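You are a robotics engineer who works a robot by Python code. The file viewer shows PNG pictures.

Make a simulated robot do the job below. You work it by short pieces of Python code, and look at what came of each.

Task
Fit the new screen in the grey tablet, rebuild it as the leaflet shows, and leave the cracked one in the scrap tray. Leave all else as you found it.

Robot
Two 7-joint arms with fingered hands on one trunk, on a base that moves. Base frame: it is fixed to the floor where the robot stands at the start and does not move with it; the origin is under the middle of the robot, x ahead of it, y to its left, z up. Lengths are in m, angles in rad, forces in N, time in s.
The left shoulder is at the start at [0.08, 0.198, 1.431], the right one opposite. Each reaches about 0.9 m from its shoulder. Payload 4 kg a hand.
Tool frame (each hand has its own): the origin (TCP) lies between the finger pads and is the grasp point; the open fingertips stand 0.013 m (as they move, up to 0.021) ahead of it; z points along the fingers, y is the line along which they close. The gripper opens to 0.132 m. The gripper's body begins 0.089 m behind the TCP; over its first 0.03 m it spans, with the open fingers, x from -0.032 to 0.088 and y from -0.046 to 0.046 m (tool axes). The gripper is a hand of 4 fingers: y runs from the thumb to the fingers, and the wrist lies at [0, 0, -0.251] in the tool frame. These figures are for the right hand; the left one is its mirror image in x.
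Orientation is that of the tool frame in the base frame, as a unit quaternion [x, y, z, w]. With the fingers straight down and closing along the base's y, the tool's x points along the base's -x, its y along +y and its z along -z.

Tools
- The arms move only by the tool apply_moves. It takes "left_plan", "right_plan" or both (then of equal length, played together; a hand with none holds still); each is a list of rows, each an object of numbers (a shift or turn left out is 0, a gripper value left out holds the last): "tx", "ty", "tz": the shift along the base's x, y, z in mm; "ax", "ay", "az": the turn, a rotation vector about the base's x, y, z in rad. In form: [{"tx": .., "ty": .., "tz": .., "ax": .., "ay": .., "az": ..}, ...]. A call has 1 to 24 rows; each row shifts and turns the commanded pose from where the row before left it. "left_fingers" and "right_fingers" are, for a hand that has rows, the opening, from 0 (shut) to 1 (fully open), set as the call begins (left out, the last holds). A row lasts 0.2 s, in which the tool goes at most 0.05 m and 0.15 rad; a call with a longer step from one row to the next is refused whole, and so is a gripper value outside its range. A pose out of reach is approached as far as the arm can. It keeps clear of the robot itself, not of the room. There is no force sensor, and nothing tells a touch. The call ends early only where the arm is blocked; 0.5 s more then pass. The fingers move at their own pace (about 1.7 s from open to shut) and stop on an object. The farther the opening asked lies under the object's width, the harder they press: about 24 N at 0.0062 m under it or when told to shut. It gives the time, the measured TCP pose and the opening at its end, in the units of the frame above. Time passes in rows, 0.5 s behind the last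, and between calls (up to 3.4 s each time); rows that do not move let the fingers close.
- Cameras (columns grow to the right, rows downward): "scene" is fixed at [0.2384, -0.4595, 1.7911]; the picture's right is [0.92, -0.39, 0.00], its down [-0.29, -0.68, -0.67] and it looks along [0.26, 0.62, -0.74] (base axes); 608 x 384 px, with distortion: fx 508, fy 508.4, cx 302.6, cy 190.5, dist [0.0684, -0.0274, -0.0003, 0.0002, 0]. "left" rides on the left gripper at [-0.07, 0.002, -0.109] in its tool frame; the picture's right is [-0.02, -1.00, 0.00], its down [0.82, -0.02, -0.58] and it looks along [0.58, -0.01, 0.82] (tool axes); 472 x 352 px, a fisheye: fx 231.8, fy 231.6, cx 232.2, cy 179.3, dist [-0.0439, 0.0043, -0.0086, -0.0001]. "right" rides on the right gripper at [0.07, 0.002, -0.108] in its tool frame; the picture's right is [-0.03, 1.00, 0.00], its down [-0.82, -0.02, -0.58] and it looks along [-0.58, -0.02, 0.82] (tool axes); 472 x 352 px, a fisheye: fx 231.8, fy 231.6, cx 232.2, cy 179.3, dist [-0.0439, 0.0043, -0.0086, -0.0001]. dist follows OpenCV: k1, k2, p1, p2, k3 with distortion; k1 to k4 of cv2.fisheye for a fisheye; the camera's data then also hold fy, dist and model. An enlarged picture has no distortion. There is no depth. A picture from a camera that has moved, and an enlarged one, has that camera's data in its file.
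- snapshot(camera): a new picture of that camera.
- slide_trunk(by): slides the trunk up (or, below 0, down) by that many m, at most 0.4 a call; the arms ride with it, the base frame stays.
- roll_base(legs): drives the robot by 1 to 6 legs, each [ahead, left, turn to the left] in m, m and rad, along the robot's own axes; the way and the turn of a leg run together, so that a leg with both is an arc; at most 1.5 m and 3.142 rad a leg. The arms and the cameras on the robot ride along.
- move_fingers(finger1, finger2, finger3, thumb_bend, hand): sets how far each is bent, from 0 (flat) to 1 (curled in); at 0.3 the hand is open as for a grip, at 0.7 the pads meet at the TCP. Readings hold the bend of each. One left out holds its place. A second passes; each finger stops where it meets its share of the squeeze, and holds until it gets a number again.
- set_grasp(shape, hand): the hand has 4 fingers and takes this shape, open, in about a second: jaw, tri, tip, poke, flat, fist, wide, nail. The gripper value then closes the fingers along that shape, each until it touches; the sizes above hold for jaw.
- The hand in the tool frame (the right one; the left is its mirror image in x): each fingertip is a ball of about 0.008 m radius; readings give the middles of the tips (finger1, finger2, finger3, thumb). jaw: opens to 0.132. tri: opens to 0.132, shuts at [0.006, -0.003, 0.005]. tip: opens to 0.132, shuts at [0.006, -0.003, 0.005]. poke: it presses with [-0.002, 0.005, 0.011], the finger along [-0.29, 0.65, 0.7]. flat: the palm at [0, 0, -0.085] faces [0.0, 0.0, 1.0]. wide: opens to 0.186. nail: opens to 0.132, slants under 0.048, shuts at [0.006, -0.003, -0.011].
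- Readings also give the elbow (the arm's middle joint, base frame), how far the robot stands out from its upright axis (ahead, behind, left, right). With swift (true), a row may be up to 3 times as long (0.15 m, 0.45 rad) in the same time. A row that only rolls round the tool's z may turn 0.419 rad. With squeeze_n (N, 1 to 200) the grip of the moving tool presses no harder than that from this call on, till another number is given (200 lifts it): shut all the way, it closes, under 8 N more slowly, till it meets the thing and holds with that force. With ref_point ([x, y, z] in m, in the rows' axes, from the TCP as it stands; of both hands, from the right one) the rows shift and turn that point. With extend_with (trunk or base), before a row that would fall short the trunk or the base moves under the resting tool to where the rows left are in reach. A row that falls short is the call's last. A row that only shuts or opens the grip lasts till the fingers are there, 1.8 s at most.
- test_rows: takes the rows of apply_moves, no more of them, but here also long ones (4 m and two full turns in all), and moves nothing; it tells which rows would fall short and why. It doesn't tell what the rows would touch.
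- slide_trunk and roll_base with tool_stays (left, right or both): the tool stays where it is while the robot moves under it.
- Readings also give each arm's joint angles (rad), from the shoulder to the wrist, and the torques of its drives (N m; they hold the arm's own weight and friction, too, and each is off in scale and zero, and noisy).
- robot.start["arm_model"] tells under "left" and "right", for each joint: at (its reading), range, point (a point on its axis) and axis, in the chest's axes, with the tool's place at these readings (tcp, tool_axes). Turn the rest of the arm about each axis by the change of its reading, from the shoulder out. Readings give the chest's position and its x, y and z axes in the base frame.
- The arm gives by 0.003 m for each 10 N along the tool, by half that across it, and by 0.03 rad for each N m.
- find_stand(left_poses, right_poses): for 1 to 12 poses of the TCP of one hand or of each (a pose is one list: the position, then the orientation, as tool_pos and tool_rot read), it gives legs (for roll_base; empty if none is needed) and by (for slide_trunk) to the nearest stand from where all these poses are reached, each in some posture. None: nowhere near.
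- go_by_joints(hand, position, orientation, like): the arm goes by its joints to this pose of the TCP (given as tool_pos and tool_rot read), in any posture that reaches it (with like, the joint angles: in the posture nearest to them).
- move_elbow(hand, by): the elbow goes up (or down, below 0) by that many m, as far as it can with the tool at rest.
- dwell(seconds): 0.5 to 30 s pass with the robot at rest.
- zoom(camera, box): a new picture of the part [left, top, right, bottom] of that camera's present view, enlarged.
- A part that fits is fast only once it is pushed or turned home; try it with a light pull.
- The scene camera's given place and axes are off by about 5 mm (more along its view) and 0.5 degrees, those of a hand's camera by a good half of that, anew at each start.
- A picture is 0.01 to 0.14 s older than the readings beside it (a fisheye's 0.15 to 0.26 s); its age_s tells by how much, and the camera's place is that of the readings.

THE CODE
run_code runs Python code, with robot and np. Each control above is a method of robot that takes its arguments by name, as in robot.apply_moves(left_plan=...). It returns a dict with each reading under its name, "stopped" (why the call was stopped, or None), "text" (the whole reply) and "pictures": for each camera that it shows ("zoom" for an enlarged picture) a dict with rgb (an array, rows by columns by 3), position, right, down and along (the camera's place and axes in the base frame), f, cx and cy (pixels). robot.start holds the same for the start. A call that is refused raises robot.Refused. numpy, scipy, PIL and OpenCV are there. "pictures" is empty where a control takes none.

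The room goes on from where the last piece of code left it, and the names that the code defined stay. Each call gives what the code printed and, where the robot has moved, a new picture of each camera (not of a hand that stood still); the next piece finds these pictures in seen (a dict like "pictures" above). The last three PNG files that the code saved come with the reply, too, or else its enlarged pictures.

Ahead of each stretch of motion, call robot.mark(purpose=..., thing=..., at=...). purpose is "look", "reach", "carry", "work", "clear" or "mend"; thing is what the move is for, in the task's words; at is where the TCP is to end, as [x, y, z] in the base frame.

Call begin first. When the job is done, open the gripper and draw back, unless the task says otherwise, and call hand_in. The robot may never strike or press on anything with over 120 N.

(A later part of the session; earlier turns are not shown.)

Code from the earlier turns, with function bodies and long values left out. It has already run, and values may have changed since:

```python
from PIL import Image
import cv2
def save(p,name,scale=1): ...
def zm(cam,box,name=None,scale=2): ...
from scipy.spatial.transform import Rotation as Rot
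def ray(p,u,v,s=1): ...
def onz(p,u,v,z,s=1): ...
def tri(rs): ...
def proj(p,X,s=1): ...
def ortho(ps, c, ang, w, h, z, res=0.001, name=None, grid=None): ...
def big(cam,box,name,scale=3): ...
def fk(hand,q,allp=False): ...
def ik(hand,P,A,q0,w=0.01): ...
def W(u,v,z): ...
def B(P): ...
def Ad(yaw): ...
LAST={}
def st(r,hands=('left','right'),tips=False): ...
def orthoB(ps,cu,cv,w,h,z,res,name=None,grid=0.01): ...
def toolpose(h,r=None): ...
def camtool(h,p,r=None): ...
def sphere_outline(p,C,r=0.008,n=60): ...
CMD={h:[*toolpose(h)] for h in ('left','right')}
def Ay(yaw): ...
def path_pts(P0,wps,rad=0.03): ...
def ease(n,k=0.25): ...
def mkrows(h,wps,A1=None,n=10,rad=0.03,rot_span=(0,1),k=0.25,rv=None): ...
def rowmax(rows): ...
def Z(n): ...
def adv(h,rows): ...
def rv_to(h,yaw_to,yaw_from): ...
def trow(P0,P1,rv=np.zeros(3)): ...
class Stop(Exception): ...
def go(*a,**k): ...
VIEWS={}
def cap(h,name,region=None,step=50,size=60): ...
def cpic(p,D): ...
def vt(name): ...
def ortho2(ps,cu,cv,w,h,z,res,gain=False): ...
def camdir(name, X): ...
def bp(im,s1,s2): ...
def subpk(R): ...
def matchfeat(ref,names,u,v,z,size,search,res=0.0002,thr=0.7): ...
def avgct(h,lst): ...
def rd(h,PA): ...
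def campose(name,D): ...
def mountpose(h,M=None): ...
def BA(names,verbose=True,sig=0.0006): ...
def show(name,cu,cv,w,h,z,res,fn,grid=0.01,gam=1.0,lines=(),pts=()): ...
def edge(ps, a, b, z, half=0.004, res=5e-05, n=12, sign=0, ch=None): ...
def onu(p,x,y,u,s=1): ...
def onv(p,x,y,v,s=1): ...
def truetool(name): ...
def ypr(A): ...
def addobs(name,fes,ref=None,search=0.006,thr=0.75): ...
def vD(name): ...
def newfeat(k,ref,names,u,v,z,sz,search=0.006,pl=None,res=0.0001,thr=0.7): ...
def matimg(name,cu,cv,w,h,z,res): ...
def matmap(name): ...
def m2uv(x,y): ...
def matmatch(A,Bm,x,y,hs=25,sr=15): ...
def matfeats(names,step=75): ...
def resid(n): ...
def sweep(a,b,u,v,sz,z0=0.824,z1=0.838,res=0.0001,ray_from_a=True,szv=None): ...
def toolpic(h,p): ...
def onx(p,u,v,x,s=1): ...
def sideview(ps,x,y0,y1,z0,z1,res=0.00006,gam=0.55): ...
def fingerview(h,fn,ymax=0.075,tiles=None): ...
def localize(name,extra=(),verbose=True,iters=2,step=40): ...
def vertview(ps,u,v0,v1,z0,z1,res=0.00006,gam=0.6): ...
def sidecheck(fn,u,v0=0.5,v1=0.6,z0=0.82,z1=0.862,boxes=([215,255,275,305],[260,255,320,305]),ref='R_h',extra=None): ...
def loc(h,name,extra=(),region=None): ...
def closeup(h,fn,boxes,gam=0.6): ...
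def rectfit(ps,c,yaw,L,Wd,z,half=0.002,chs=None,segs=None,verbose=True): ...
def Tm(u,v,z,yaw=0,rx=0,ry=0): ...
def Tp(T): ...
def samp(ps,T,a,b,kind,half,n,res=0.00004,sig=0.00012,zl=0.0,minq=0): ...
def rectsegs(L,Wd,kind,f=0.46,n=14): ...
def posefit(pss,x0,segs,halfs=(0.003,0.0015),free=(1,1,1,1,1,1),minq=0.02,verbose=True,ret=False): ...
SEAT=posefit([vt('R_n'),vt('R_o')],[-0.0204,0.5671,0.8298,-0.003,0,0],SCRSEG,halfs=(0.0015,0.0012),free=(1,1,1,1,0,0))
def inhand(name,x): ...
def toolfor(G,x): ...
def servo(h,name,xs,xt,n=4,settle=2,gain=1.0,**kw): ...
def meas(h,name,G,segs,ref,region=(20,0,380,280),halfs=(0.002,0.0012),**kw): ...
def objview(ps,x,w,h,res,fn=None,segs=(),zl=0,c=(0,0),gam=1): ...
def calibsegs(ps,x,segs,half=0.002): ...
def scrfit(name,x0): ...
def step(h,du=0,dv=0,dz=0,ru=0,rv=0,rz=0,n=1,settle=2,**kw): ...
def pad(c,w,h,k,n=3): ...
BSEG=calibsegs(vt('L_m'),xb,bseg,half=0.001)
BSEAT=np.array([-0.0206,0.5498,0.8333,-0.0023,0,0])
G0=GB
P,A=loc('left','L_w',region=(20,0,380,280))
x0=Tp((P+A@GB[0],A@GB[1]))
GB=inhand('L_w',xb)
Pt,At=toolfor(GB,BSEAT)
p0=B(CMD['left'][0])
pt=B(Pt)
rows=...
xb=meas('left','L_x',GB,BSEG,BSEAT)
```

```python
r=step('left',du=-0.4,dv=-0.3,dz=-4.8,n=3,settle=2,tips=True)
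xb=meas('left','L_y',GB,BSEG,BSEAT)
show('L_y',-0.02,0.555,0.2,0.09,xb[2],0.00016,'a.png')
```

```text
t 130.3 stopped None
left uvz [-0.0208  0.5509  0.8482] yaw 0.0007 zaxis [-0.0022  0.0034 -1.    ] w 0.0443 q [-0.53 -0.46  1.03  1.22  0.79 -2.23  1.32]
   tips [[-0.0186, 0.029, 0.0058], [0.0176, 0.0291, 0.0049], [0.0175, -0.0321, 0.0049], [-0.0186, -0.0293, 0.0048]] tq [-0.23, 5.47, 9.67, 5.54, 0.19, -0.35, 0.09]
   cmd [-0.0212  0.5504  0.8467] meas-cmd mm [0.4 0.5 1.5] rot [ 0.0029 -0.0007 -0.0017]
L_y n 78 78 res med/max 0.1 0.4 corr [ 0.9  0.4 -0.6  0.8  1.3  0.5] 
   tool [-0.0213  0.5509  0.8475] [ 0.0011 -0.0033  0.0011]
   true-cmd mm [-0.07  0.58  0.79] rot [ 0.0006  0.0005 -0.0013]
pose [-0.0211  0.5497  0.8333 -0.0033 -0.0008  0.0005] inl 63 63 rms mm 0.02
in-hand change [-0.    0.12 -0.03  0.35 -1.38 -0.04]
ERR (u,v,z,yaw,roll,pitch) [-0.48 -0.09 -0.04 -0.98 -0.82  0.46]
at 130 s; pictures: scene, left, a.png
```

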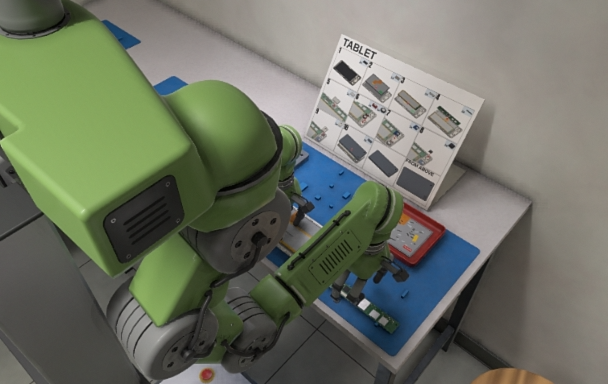

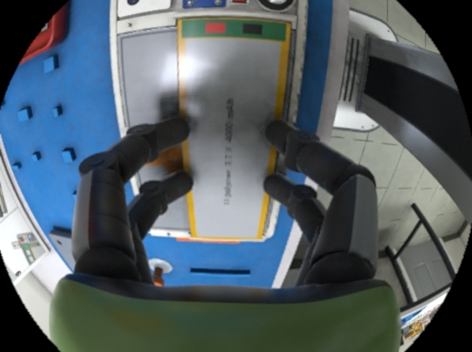

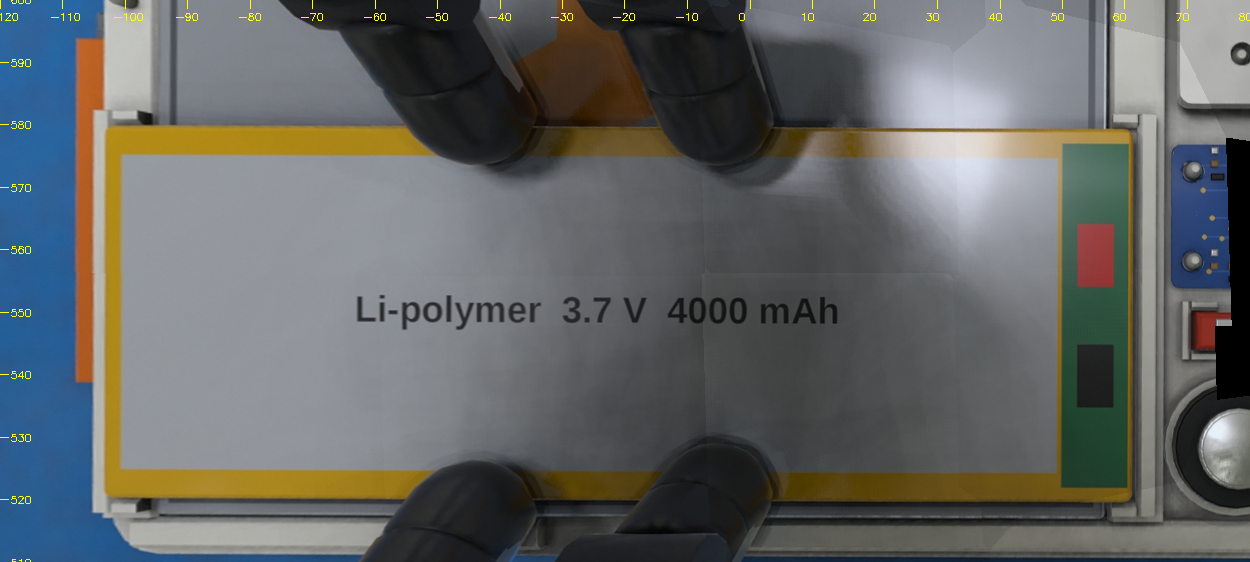

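```python
robot.mark(purpose='work',thing='battery',at=[float(x) for x in W(-0.021,0.551,0.8472)])
r=step('left',dz=-3.6,n=2,settle=2,tips=True)
xb=meas('left','L_z',GB,BSEG,BSEAT)
show('L_z',-0.02,0.555,0.2,0.09,xb[2],0.00016,'a.png')
```

```text
t 131.2 stopped None
left uvz [-0.0206  0.5514  0.8481] yaw 0.0007 zaxis [-0.0022  0.0034 -1.    ] w 0.0441 q [-0.53 -0.45  1.03  1.21  0.79 -2.23  1.32]
   tips [[-0.0186, 0.029, 0.0058], [0.0176, 0.0291, 0.0049], [0.0175, -0.0321, 0.0049], [-0.0186, -0.0293, 0.0048]] tq [-0.07, 4.44, 7.44, 3.95, 0.08, 0.29, 0.08]
   cmd [-0.0212  0.5504  0.8431] meas-cmd mm [0.6 1.  5. ] rot [ 0.0029 -0.0007 -0.0017]
L_z n 78 78 res med/max 0.1 0.46 corr [ 1.   0.2 -0.3  1.   1.3  0.4] 
   tool [-0.0212  0.5513  0.8474] [ 0.0008 -0.0036  0.0009]
   true-cmd mm [0.02 0.91 4.24] rot [ 0.0004  0.0008 -0.0016]
pose [-0.021   0.5499  0.8332 -0.0035 -0.      0.0008] inl 63 63 rms mm 0.021
in-hand change [-0.01 -0.01  0.03  0.45 -0.38  0.06]
ERR (u,v,z,yaw,roll,pitch) [-0.41  0.1  -0.13 -1.18 -0.    0.85]
at 131 s; pictures: scene, a.png
```

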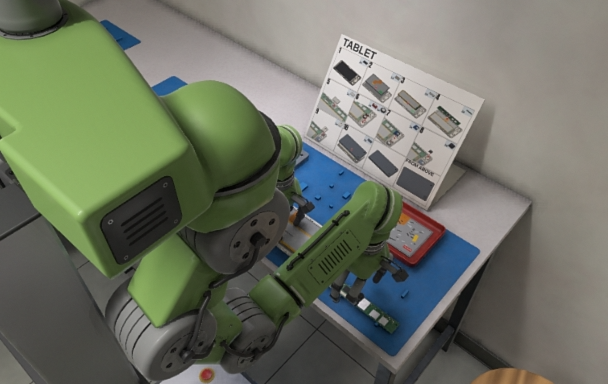

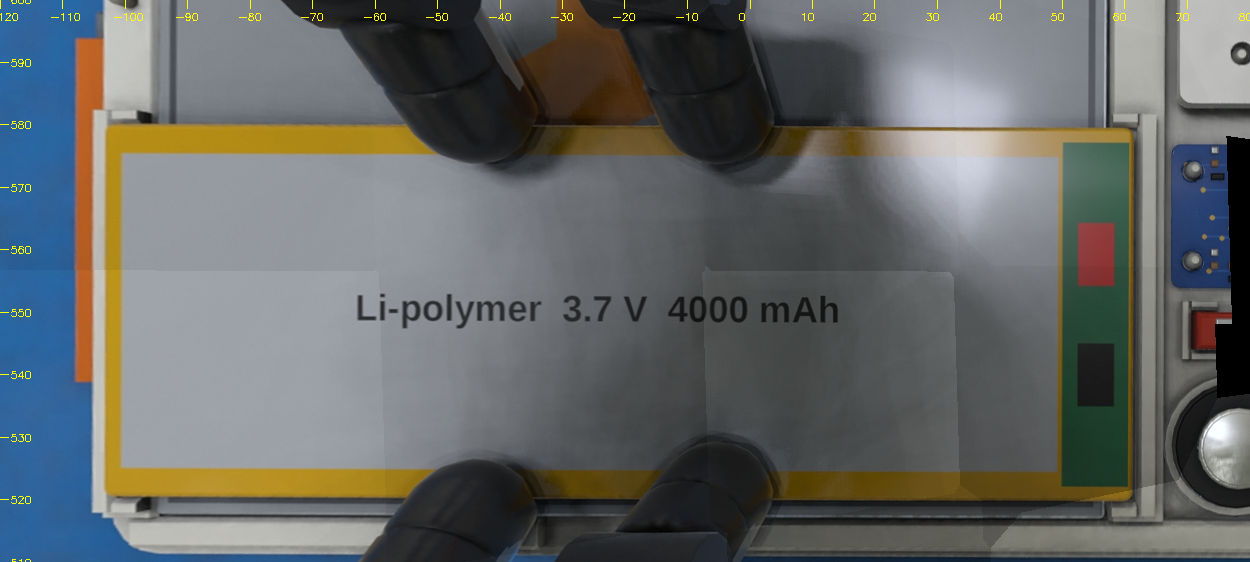

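```python
rows=[dict(tz=3.6)]+mkrows('left',[CMD['left'][0]+W(0.0025,0,0)],n=2)+Z(2)
r=go(left=rows,tips=True)
xb=meas('left','L_aa',GB,BSEG,BSEAT)
show('L_aa',-0.02,0.555,0.2,0.09,xb[2],0.00016,'a.png')
```

```text
t 132.3 stopped None
left uvz [-0.0201  0.5523  0.8483] yaw 0.0007 zaxis [-0.0055  0.0012 -1.    ] w 0.0439 q [-0.54 -0.46  1.03  1.21  0.79 -2.23  1.33]
   tips [[-0.0186, 0.029, 0.0058], [0.0176, 0.0291, 0.0049], [0.0175, -0.0321, 0.0049], [-0.0186, -0.0293, 0.0048]] tq [-0.9, 6.11, 9.38, 5.86, 0.85, 0.65, 0.02]
   cmd [-0.0187  0.5504  0.8467] meas-cmd mm [-1.4  1.9  1.6] rot [ 0.0007  0.0027 -0.0017]
L_aa n 77 77 res med/max 0.1 0.42 corr [-0.6 -0.4  0.2 -0.2 -0.   0.9] 
   tool [-0.0204  0.5511  0.8475] [ 0.0013 -0.0056  0.0003]
   true-cmd mm [-1.72  0.75  0.76] rot [-0.0002  0.0027 -0.0011]
pose [-0.0203  0.5498  0.8332 -0.003  -0.0013  0.0008] inl 63 63 rms mm 0.02
in-hand change [-0.02  0.05 -0.01  0.45 -1.13 -1.93]
ERR (u,v,z,yaw,roll,pitch) [ 0.32  0.   -0.06 -0.7  -1.31  0.81]
at 132 s; pictures: scene, a.png
```

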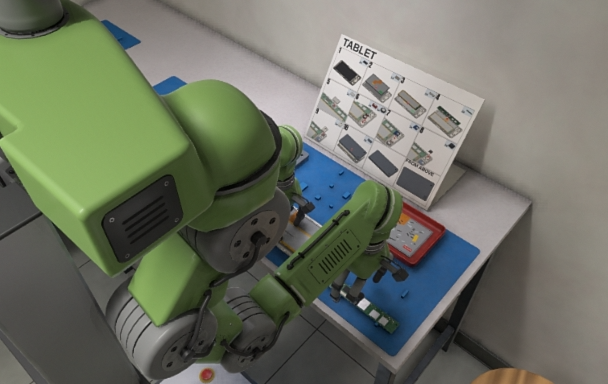

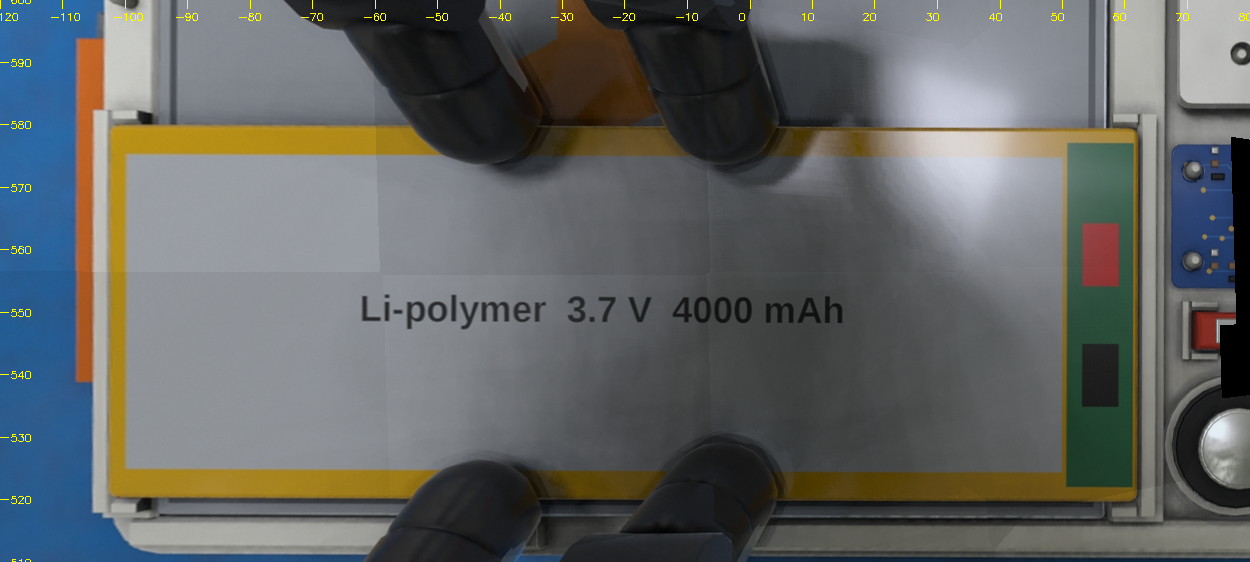

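```python
closeup('scene','a.png',[[328,42,372,86],[360,56,404,100],[392,74,436,118],[426,92,478,144]],gam=1.0)
closeup('scene','b.png',[[314,80,358,124],[342,92,386,136],[330,122,374,166],[362,138,442,204]],gam=1.0)
```

```text
at 132 s; pictures: a.png, b.png
```

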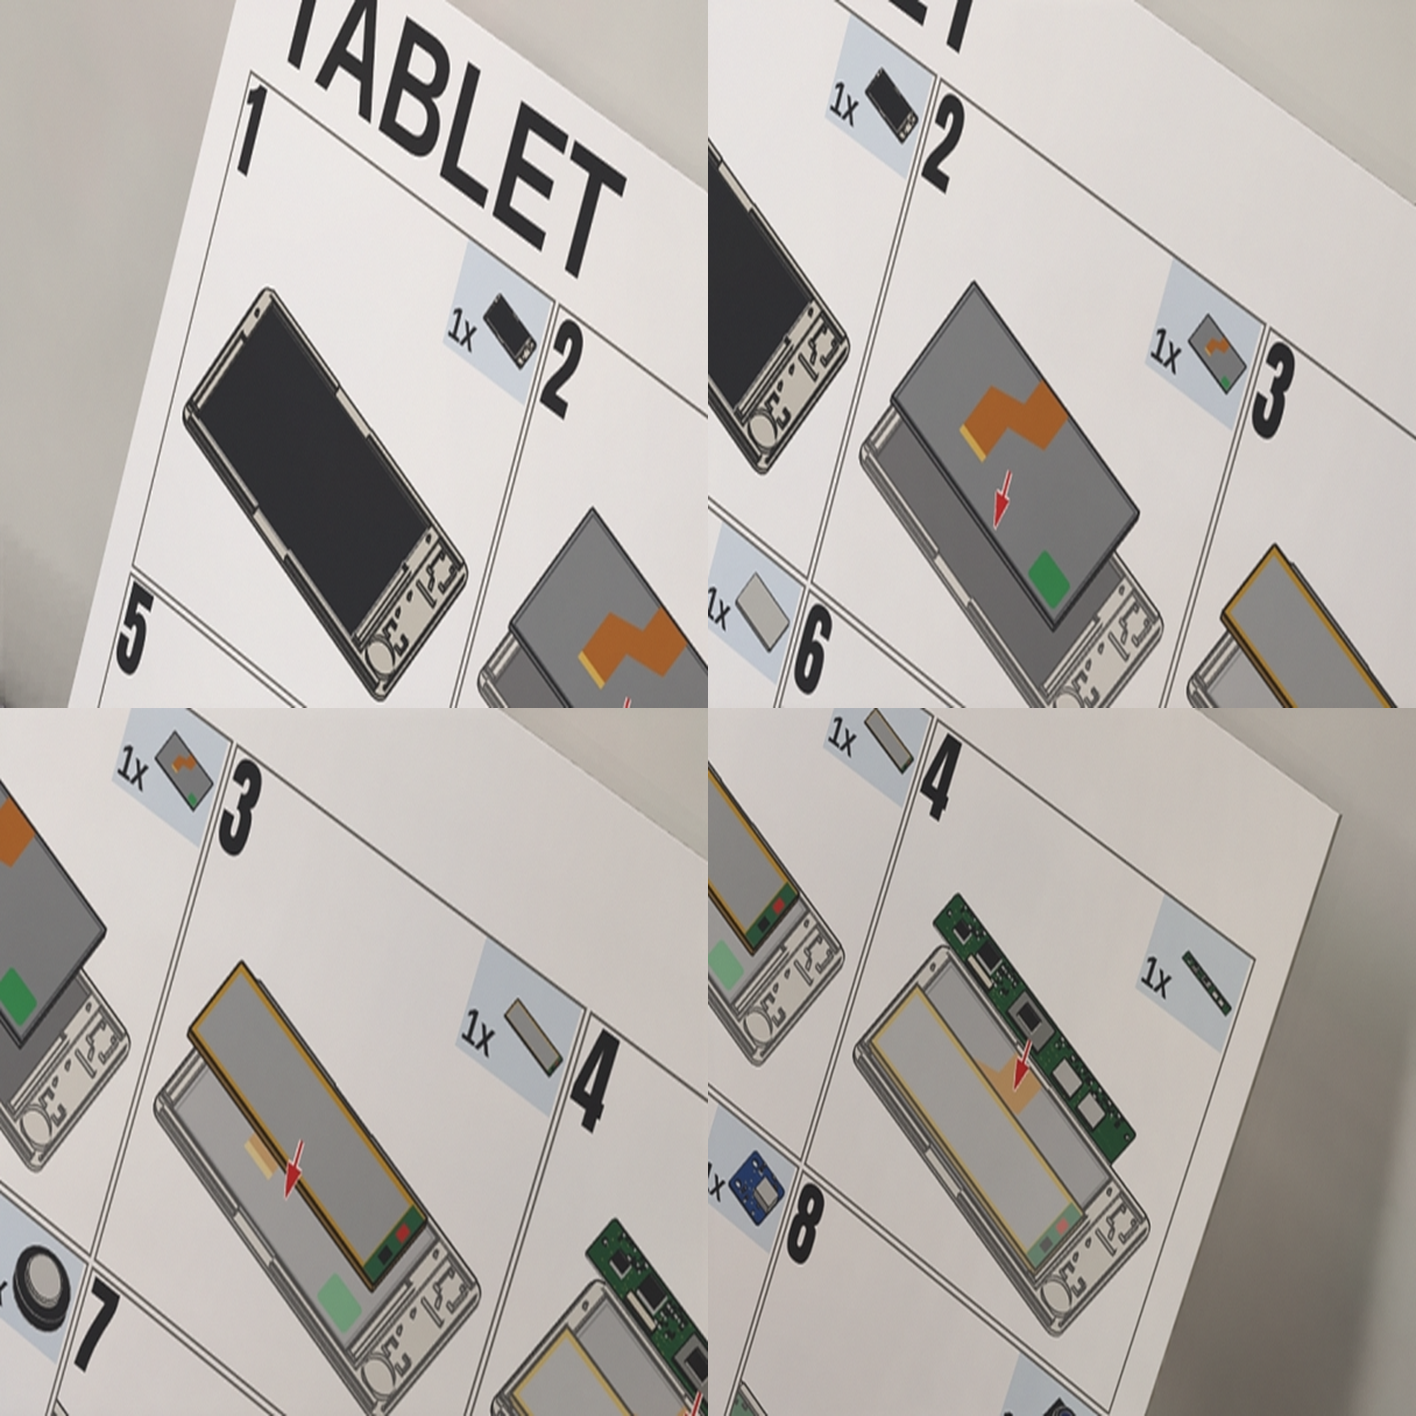

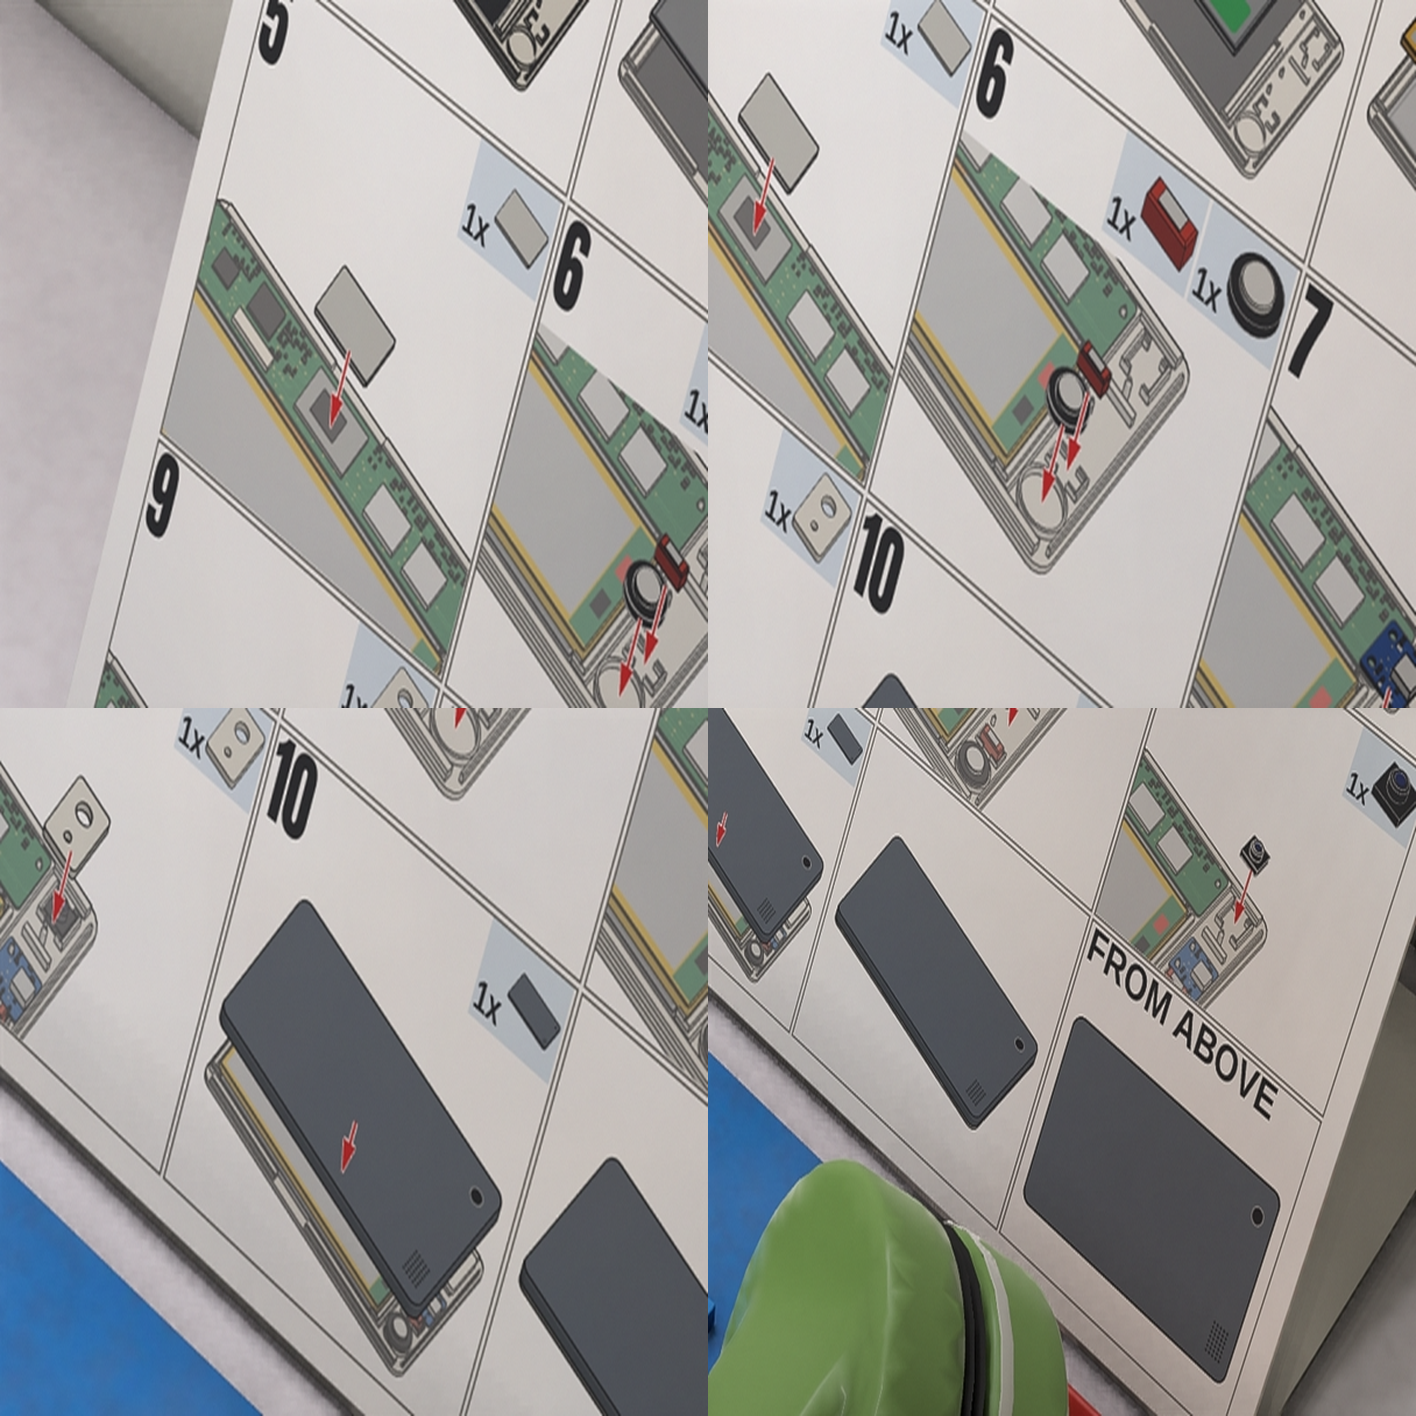

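```python
robot.mark(purpose='clear',thing='battery',at=[float(x) for x in W(-0.0205,0.551,0.856)])
rows=Z(2)+mkrows('left',[W(-0.0205,0.551,0.856)],n=2)+Z(1)
r=go(left=rows,left_fingers=0.058/0.132,tips=True)
P,A=loc('left','L_ab')
xb=posefit(vt('L_ab'),BSEAT,BSEG,halfs=(0.0015,0.001)); print('ERR',np.round((xb-BSEAT)*1000,2))
for nm in ['R_x','R_y','R_z','R_aa','R_ab']:
    try:
        P_,A_=truetool(nm); x=scrfit(nm,[SEAT[0],SEAT[1],B(P_)[2]-0.0158,SEAT[3],0,0]); print(nm,B(P_),np.round((x-SEAT)*1000,2))
    except Exception as e: print(nm,e)
show('L_ab',-0.02,0.566,0.2,0.12,xb[2],0.00016,'a.png')
```

```text
t 134.4 stopped None
left uvz [-0.0219  0.5541  0.8554] yaw 0.0007 zaxis [-0.0011  0.0017 -1.    ] w 0.0595 q [-0.53 -0.46  1.04  1.22  0.83 -2.28  1.35]
   tips [[-0.0179, 0.0379, 0.005], [0.0177, 0.0369, 0.0055], [0.0179, -0.0377, 0.0045], [-0.0183, -0.0382, 0.0046]] tq [-0.35, 6.94, 10.53, 6.84, -0.09, -0.1, 0.08]
   cmd [-0.0205  0.551   0.856 ] meas-cmd mm [-1.4  3.1 -0.6] rot [ 0.0012 -0.0018 -0.0017]
L_ab n 92 92 res med/max 0.09 0.38 corr [-0.3  0.3 -0.2 -0.2  0.7  0.1] 
   tool [-0.0214  0.5533  0.8557] [ 0.0017 -0.0014 -0.0004]
   true-cmd mm [-0.86  2.29 -0.31] rot [-0.0009 -0.0015 -0.0007]
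pose [-0.0204  0.5498  0.8333 -0.0031 -0.0017  0.0009] inl 66 66 rms mm 0.022
ERR [ 0.23  0.01 -0.05 -0.77 -1.68  0.95]
pose [-0.0203  0.566   0.832  -0.0038  0.0016 -0.0004] inl 104 105 rms mm 0.037
R_x [-0.0027  0.5653  0.8475] [ 0.45 -0.9   2.31 -0.31  1.56 -0.43]
pose [-0.0204  0.5667  0.8306 -0.0042 -0.0009 -0.0126] inl 105 105 rms mm 0.039
R_y [-0.0029  0.5655  0.8463] [  0.33  -0.12   0.9   -0.72  -0.91 -12.65]
pose [-0.0208  0.5673  0.8303 -0.0043  0.0002 -0.0088] inl 105 105 rms mm 0.037
R_z [-0.0034  0.566   0.846 ] [-0.07  0.4   0.55 -0.78  0.2  -8.84]
pose [-0.0208  0.5669  0.8296 -0.0046  0.0003 -0.0001] inl 105 105 rms mm 0.039
R_aa [-0.0032  0.566   0.845 ] [-0.02  0.02 -0.06 -1.18  0.32 -0.07]
pose [-0.0208  0.5669  0.8297 -0.0047  0.     -0.0006] inl 107 107 rms mm 0.037
R_ab [-0.0031  0.5658  0.845 ] [-0.03 -0.02  0.04 -1.25  0.03 -0.61]
at 134 s; pictures: scene, left, a.png
```

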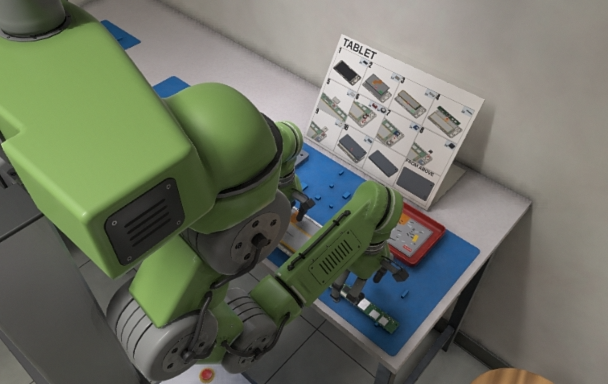

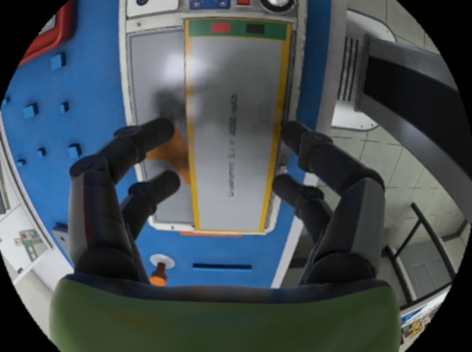

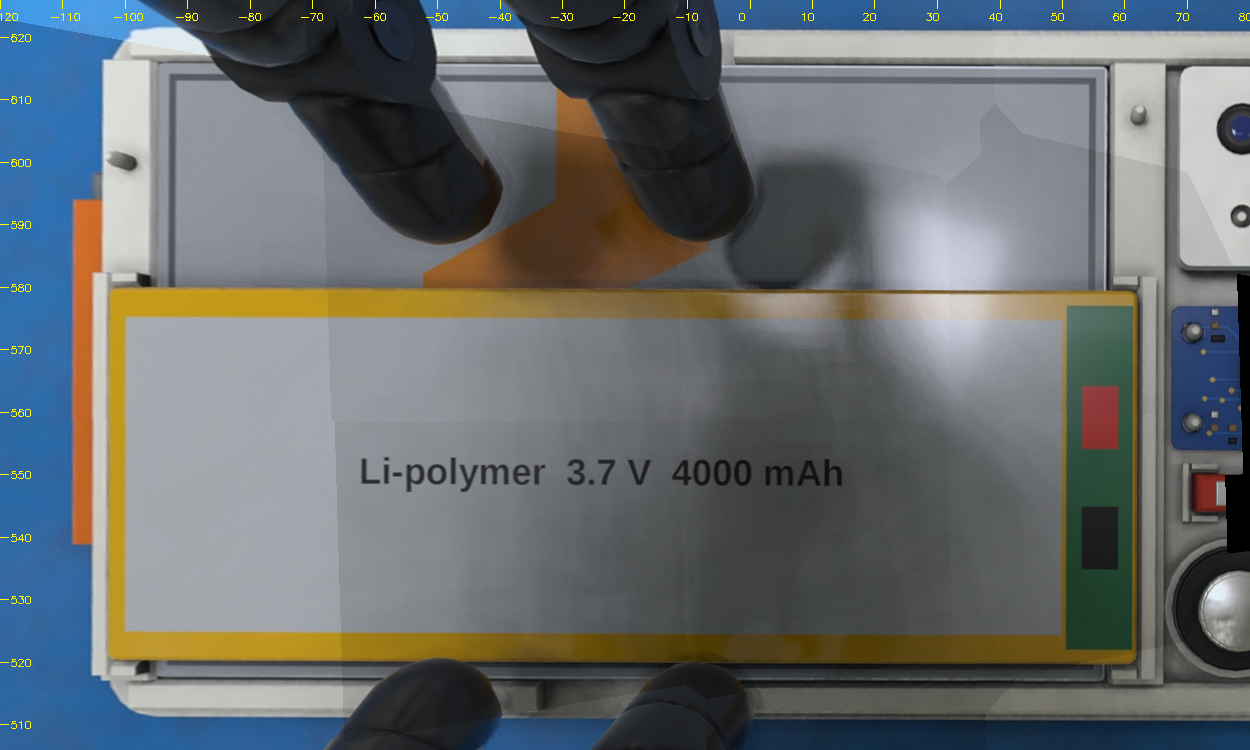

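```python
def shift(ref,nm,u,v,z,w,h,res=0.00005,s=0.001):
    T,m=ortho2(vt(ref),u,v,w,h,z,res); I,m2=ortho2(vt(nm),u,v,w+2*s,h+2*s,z,res)
    R=cv2.matchTemplate(bp(I,2,20),bp(T,2,20),cv2.TM_CCOEFF_NORMED); sc,x,y=subpk(R)
    return round(sc,2),round((x-(R.shape[1]-1)/2)*res*1000,2),round(-(y-(R.shape[0]-1)/2)*res*1000,2),round(m2.mean(),2)
for nm in ['L_i','L_z','L_aa','L_ab']:
    print(nm,'red pad',shift('L_h',nm,0.0556,0.5592,0.8334,0.009,0.014),'blk',shift('L_h',nm,0.0556,0.5396,0.8334,0.009,0.014),
      'tab far',shift('L_h',nm,0.061,0.5825,0.8316,0.008,0.003),'blue',shift('L_h',nm,0.0715,0.566,0.831,0.006,0.02),'txt',shift('L_h',nm,-0.03,0.55,0.8334,0.03,0.008))
a=show('L_h',0.06,0.56,0.04,0.09,0.8325,0.00008,None);b=show('L_i',0.06,0.56,0.04,0.09,0.8325,0.00008,None);c=show('L_ab',0.06,0.56,0.04,0.09,0.8325,0.00008,None)
Image.fromarray(np.hstack([a,b,c])).save('a.png')
```

```text
L_i red pad (0.95, np.float32(0.0), np.float32(0.14), np.float64(1.0)) blk (0.98, np.float32(-0.01), np.float32(0.15), np.float64(1.0)) tab far (0.96, np.float32(-0.04), np.float32(-0.1), np.float64(1.0)) blue (0.99, np.float32(-0.05), np.float32(-0.1), np.float64(1.0)) txt (1.0, np.float32(-0.04), np.float32(0.16), np.float64(1.0))
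L_z red pad (0.96, np.float32(-0.39), np.float32(0.02), np.float64(1.0)) blk (0.98, np.float32(-0.42), np.float32(0.01), np.float64(1.0)) tab far (0.95, np.float32(-0.02), np.float32(0.04), np.float64(1.0)) blue (0.98, np.float32(-0.05), np.float32(0.01), np.float64(1.0)) txt (1.0, np.float32(-0.4), np.float32(0.12), np.float64(1.0))
L_aa red pad (0.91, np.float32(0.35), np.float32(-0.04), np.float64(1.0)) blk (0.97, np.float32(0.33), np.float32(-0.06), np.float64(1.0)) tab far (0.95, np.float32(-0.01), np.float32(0.02), np.float64(1.0)) blue (0.98, np.float32(-0.02), np.float32(0.01), np.float64(1.0)) txt (0.99, np.float32(0.28), np.float32(0.02), np.float64(1.0))
L_ab red pad (0.9, np.float32(0.28), np.float32(-0.04), np.float64(1.0)) blk (0.98, np.float32(0.24), np.float32(-0.04), np.float64(1.0)) tab far (0.95, np.float32(-0.01), np.float32(0.02), np.float64(1.0)) blue (0.97, np.float32(-0.01), np.float32(0.08), np.float64(1.0)) txt (0.99, np.float32(0.19), np.float32(0.03), np.float64(1.0))
at 134 s; pictures: a.png
```

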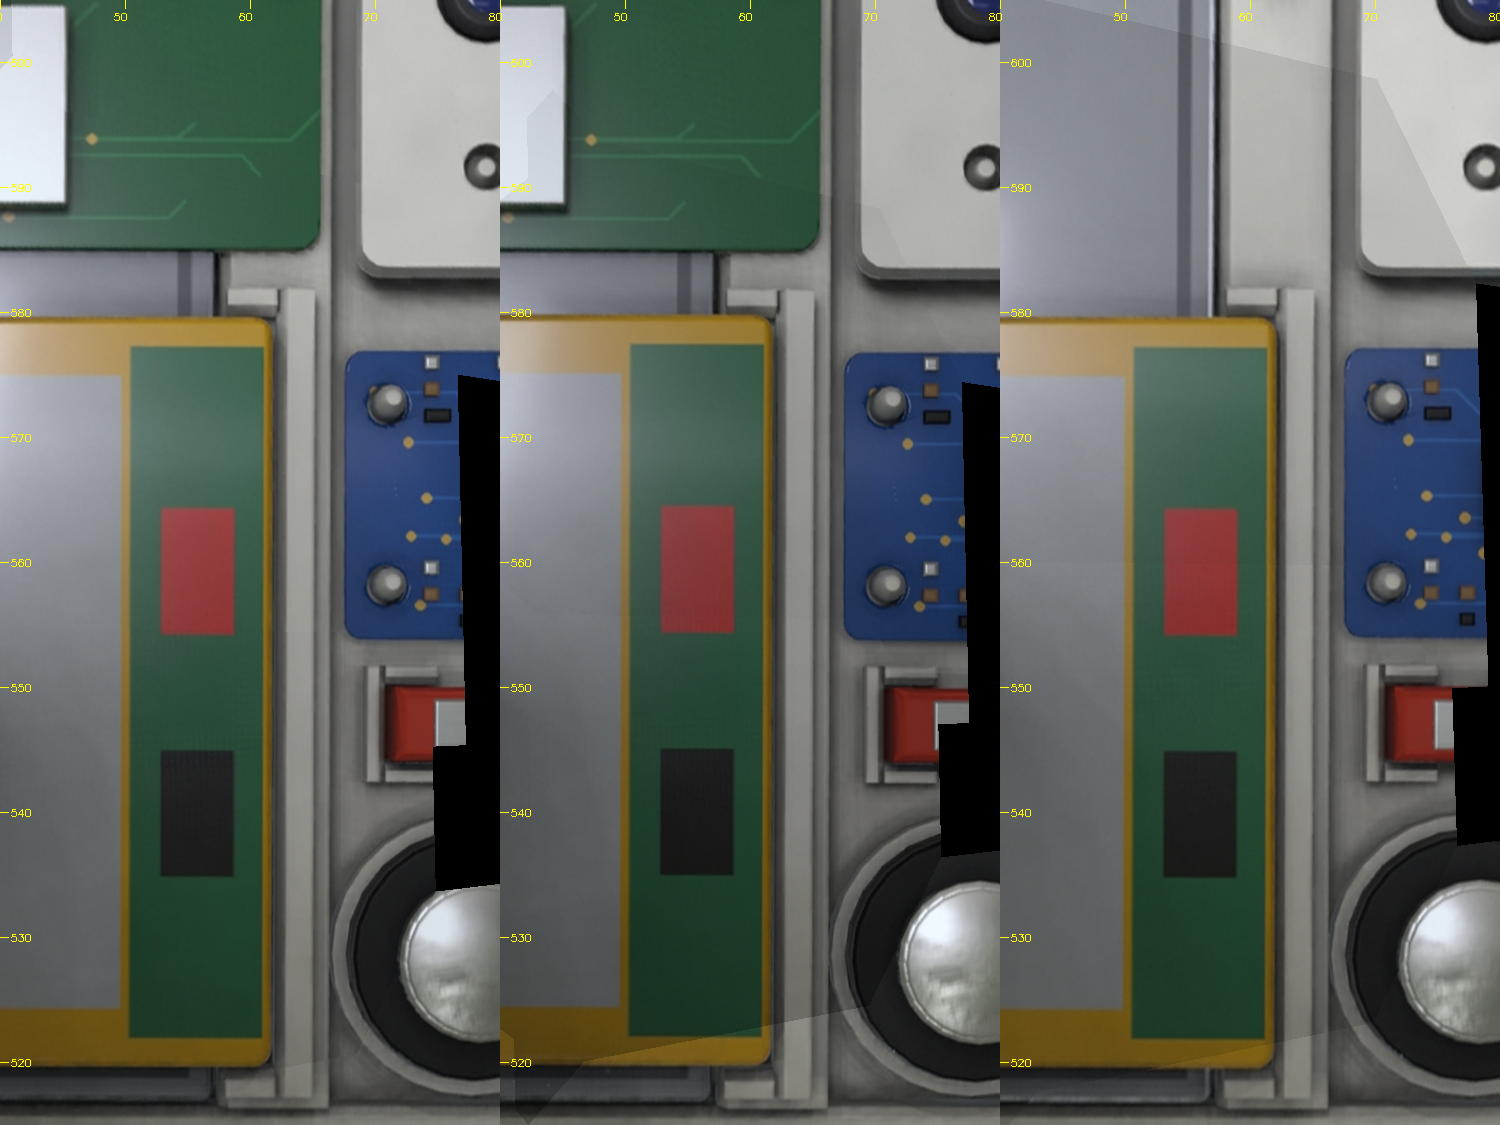

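```python
GN=[-0.5,1,-0.5]
dseg=[((-0.08,-0.0148),(-0.032,-0.0148),GN,10),((0.032,-0.0148),(0.08,-0.0148),GN,10),((0.08,0.0148),(0.032,0.0148),GN,10),((-0.032,0.0148),(-0.08,0.0148),GN,10),
      ((0.0856,-0.011),(0.0856,0.011),GN,6),((-0.0856,0.011),(-0.0856,-0.011),GN,6)]
x0=[-0.0199,0.601,0.8308,-0.003,0,0]
for nm in ['R_f','R_j','R_k','R_l']:
    print(nm,B(truetool(nm)[0]))
    try: x=posefit(vt(nm),x0,dseg,halfs=(0.0015,0.001),free=(1,1,0,1,0,0),minq=0.01)
    except Exception as e: print(e)
a=objview(vt('R_j'),x0,0.19,0.05,0.00014,None,segs=dseg,gam=0.7)
P,A=loc('right','R_ac',region=(130,0,330,280))
xd=posefit(vt('R_ac'),[0.236,0.531,0.809,0,0,0],dseg,halfs=(0.004,0.002,0.001),free=(1,1,0,1,0,0),minq=0.01)
b=objview(vt('R_ac'),xd,0.19,0.05,0.00014,None,segs=dseg,gam=0.7)
c=objview(vt('R_f'),x0,0.19,0.05,0.00014,None,segs=dseg,gam=0.7)
Image.fromarray(np.vstack([a,c,b])).save('a.png')
```

```text
R_f [-0.0179  0.5935  0.8905]
pose [-0.0214  0.6011  0.8308 -0.0028  0.      0.    ] inl 26 46 rms mm 0.022
R_j [-0.0192  0.6012  0.8412]
pose [-0.0215  0.6008  0.8308 -0.0037  0.      0.    ] inl 26 46 rms mm 0.026
R_k [-0.0185  0.5999  0.8289]
pose [-0.0198  0.6008  0.8308 -0.0037  0.      0.    ] inl 26 46 rms mm 0.02
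R_l [-0.0183  0.5999  0.8288]
pose [-0.0215  0.6008  0.8308 -0.0039  0.      0.    ] inl 26 46 rms mm 0.027
R_ac n 85 85 res med/max 0.1 0.58 corr [-0.8  1.2 -1.1  0.8  0.3  0.8] 
   tool [0.2246 0.5337 0.8699] [ 3.1384 -0.0136 -0.0018]
   true-cmd mm [ 0.98 -0.85  0.47] rot [-0.0004  0.0003 -0.0012]
pose [ 0.2348  0.5318  0.809  -0.0014  0.      0.    ] inl 26 46 rms mm 0.022
at 134 s; pictures: a.png
```

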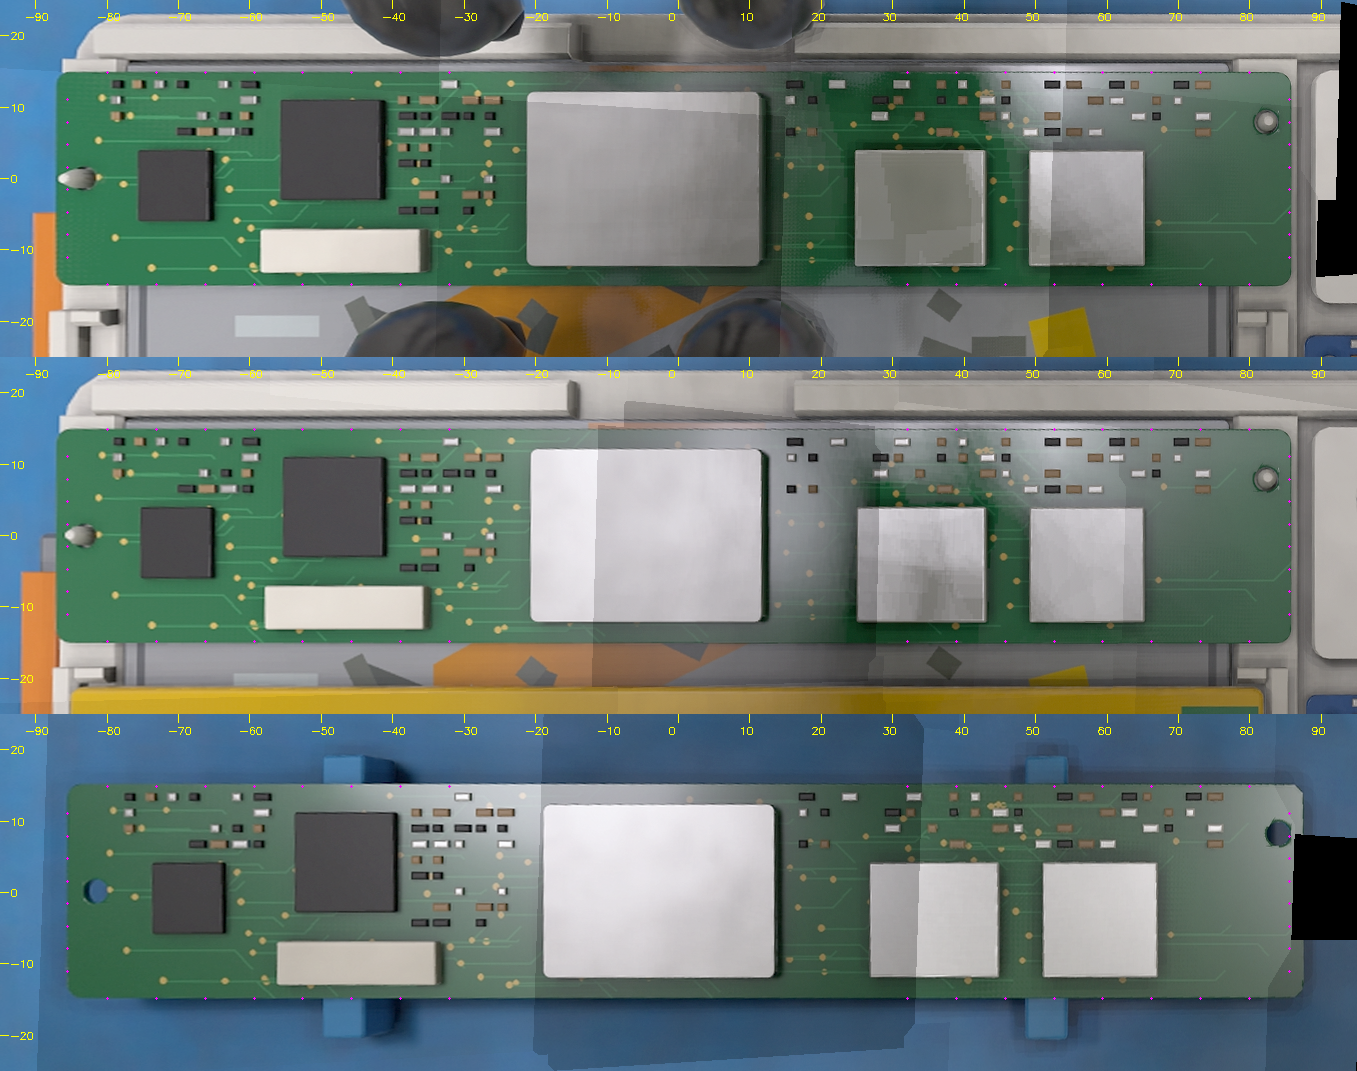

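```python
def box(u0,u1,v0,v1,k,zl,n=4,sides='brtl'):
    m=0.0012; d={'b':((u0+m,v0),(u1-m,v0),k,n,zl),'r':((u1,v0+m),(u1,v1-m),k,n,zl),'t':((u1-m,v1),(u0+m,v1),k,n,zl),'l':((u0,v1-m),(u0,v0+m),k,n,zl)}
    return [d[s] for s in sides]
DKG=[0.3,-1,0.3]; LT=[0.6,0,0.4]
dseg=[((-0.08,-0.0149),(-0.045,-0.0149),GN,8,0),((0.035,-0.0149),(0.08,-0.0149),GN,8,0),((0.08,0.0149),(0.035,0.0149),GN,8,0),((-0.045,0.0149),(-0.08,0.0149),GN,8,0),
      ((0.08645,-0.011),(0.08645,0.004),GN,5,0),((-0.08645,0.011),(-0.08645,0.003),GN,3,0),((-0.08645,-0.003),(-0.08645,-0.011),GN,3,0)]
dseg+=box(-0.0738,-0.0640,-0.0059,0.004,DKG,0.001,3,'btl')+box(-0.0537,-0.0396,-0.0029,0.011,DKG,0.001,3,'btl')+box(0.0501,0.066,-0.012,0.004,LT,0.0015,4,'btl')+box(0.026,0.0438,-0.012,0.004,LT,0.0015,4,'btl')
x0=[-0.0206,0.6009,0.8308,-0.0035,0,0]
x=posefit(vt('R_j'),x0,dseg[:7],halfs=(0.001,),free=(1,1,0,1,0,0),minq=0.01)
DSEG=calibsegs(vt('R_j'),x,dseg,half=0.0009)
for nm in ['R_f','R_j','R_k','R_l','L_h','L_i']:
    print(nm)
    try: posefit(vt(nm),x0,DSEG,halfs=(0.001,0.0008),minq=0.01);posefit(vt(nm),x0,DSEG,halfs=(0.001,0.0008),free=(1,1,0,1,0,0),minq=0.01)
    except Exception as e: print(e)
xd=posefit(vt('R_ac'),[0.2357,0.5318,0.809,-0.0014,0,0],DSEG,halfs=(0.001,0.0008),minq=0.01)
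P,A=truetool('R_m'); xm=posefit(vt('R_m'),[B(P)[0]-0.002,B(P)[1]+0.001,B(P)[2]+0.0015,-0.003,0,0],DSEG,halfs=(0.003,0.0015,0.0008),minq=0.01); print('in hand R_m',inhand('R_m',xm)[0]*1000)
for nm in ['R_k','R_l']:
    print(nm,'board',shift('R_j',nm,0.05,0.6095,0.8308,0.016,0.008),'plate',shift('R_j',nm,0.075,0.592,0.8335,0.008,0.008),'tab',shift('R_j',nm,0.061,0.582,0.8316,0.008,0.004),'left',shift('R_j',nm,-0.092,0.611,0.8308,0.014,0.008))
objview(vt('R_j'),x,0.19,0.05,0.00014,'a.png',segs=DSEG,gam=0.7)
```

```text
pose [-0.0206  0.6009  0.8308 -0.004   0.      0.    ] inl 36 43 rms mm 0.066
[-0.08  0.06] 0.008 8 | [-0.05  0.11] 0.016 8 | [-0.2  -0.02] 0.019 8 | [-0.06  0.02] 0.006 8 | [-0.02  0.  ] 0.0 5 | [-0.01 -0.06] 0.007 3 | [-0.05  0.06] 0.007 3 | [-0.09 -0.06] 0.007 3 | [ 0.01 -0.  ] 0.012 3 | [0.01 0.06] 0.007 3 | [-0.11  0.06] 0.007 3 | [0.02 0.  ] 0.0 3 | [-0.33  0.06] 0.007 3 | [0.11 0.05] 0.01 4 | [0.16 0.06] 0.008 4 | [-0.09 -0.17] 0.011 4 | [0.01 0.05] 0.01 4 | [-0.03 -0.05] 0.01 4 | [-0.08  0.  ] 0.02 4 | 
R_f
pose [-0.0205  0.6009  0.8306 -0.0038  0.0049  0.0027] inl 85 85 rms mm 0.053
pose [-0.0205  0.6009  0.8308 -0.0039  0.      0.    ] inl 80 85 rms mm 0.045
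R_j
pose [-0.0206  0.6009  0.8308 -0.004   0.0008 -0.0001] inl 85 85 rms mm 0.016
pose [-0.0206  0.6009  0.8308 -0.004   0.      0.    ] inl 85 85 rms mm 0.014
R_k
pose [-0.0206  0.6009  0.8308 -0.0041  0.0018 -0.0009] inl 85 85 rms mm 0.02
pose [-0.0206  0.6009  0.8308 -0.0041  0.      0.    ] inl 85 85 rms mm 0.027
R_l
pose [-0.0206  0.6009  0.8308 -0.0041  0.0014 -0.0008] inl 85 85 rms mm 0.021
pose [-0.0206  0.6009  0.8308 -0.0041  0.      0.    ] inl 85 85 rms mm 0.027
L_h
pose [-0.0205  0.6008  0.8306 -0.0027  0.0024  0.0024] inl 59 77 rms mm 0.052
pose [-0.0205  0.6008  0.8308 -0.0039  0.      0.    ] inl 58 77 rms mm 0.054
L_i
pose [-0.0206  0.6008  0.8307 -0.0037  0.004   0.001 ] inl 62 82 rms mm 0.058
pose [-0.0206  0.6008  0.8308 -0.004   0.      0.    ] inl 60 82 rms mm 0.061
pose [ 0.236   0.532   0.8091 -0.0016  0.0029  0.0031] inl 79 81 rms mm 0.054
pose [-0.0203  0.5989  0.8454 -0.0049 -0.0251  0.0042] inl 84 84 rms mm 0.034
in hand R_m [-2.236  -0.5346 -1.9283]
R_k board (0.96, np.float32(-0.05), np.float32(0.01), np.float64(1.0)) plate (-1, -1.0, 1.0, np.float64(0.0)) tab (0.96, np.float32(-0.05), np.float32(-0.01), np.float64(1.0)) left (0.96, np.float32(-0.09), np.float32(-0.02), np.float64(1.0))
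R_l board (0.96, np.float32(-0.05), np.float32(-0.0), np.float64(1.0)) plate (-1, -1.0, 1.0, np.float64(0.0)) tab (0.96, np.float32(-0.03), np.float32(-0.03), np.float64(1.0)) left (0.96, np.float32(-0.11), np.float32(-0.03), np.float64(1.0))
at 134 s; pictures: a.png
```

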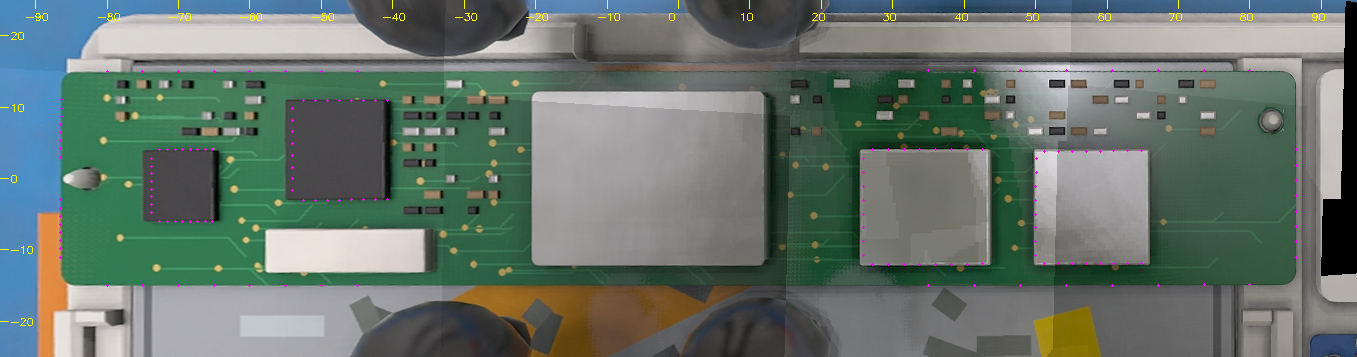

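```python
DSEAT=np.array([-0.0206,0.6009,0.8308,-0.004,0,0]); XD0=xd.copy()
ps=[cpic(zm('right',b),vD('R_ac')) for b in ([185,262,235,312],[220,262,270,312],[165,270,215,320])]
P,A=truetool('L_ab')
uu=B(P)[0]+0.018
im,f=vertview(ps,uu,0.50,0.61,0.822,0.875,0.00008)
for i in (0,3):
    c=B(P+A@np.array(LAST['left_fingertips'][i])); cv2.circle(im,f(c[1],c[2]),int(0.008/0.00008),(255,0,0),1)
ims=[im]
for nm in ['R_h','R_i']:
    print(nm,B(truetool(nm)[0]),len(VIEWS[nm]['tiles']))
    im,f=vertview(vt(nm),-0.001,0.53,0.64,0.822,0.865,0.00008); ims.append(im)
w=min(i.shape[1] for i in ims)
Image.fromarray(np.vstack([i[:,:w] for i in ims])).save('a.png')
ims=[]
for nm in ['R_ab','L_ab','R_ac']:
    row=[]
    for u,v in ((-0.1022,0.6012),(0.0626,0.6088)):
        im,f=vertview(vt(nm),u,v-0.007,v+0.007,0.826,0.837,0.00003,gam=1); row.append(im[:366,:466])
    ims.append(np.hstack(row))
Image.fromarray(np.vstack(ims)).save('b.png')
```

```text
R_h [0.1903 0.5944 0.8759] 18
R_i [0.1898 0.5944 0.8752] 15
at 134 s; pictures: a.png, b.png
```

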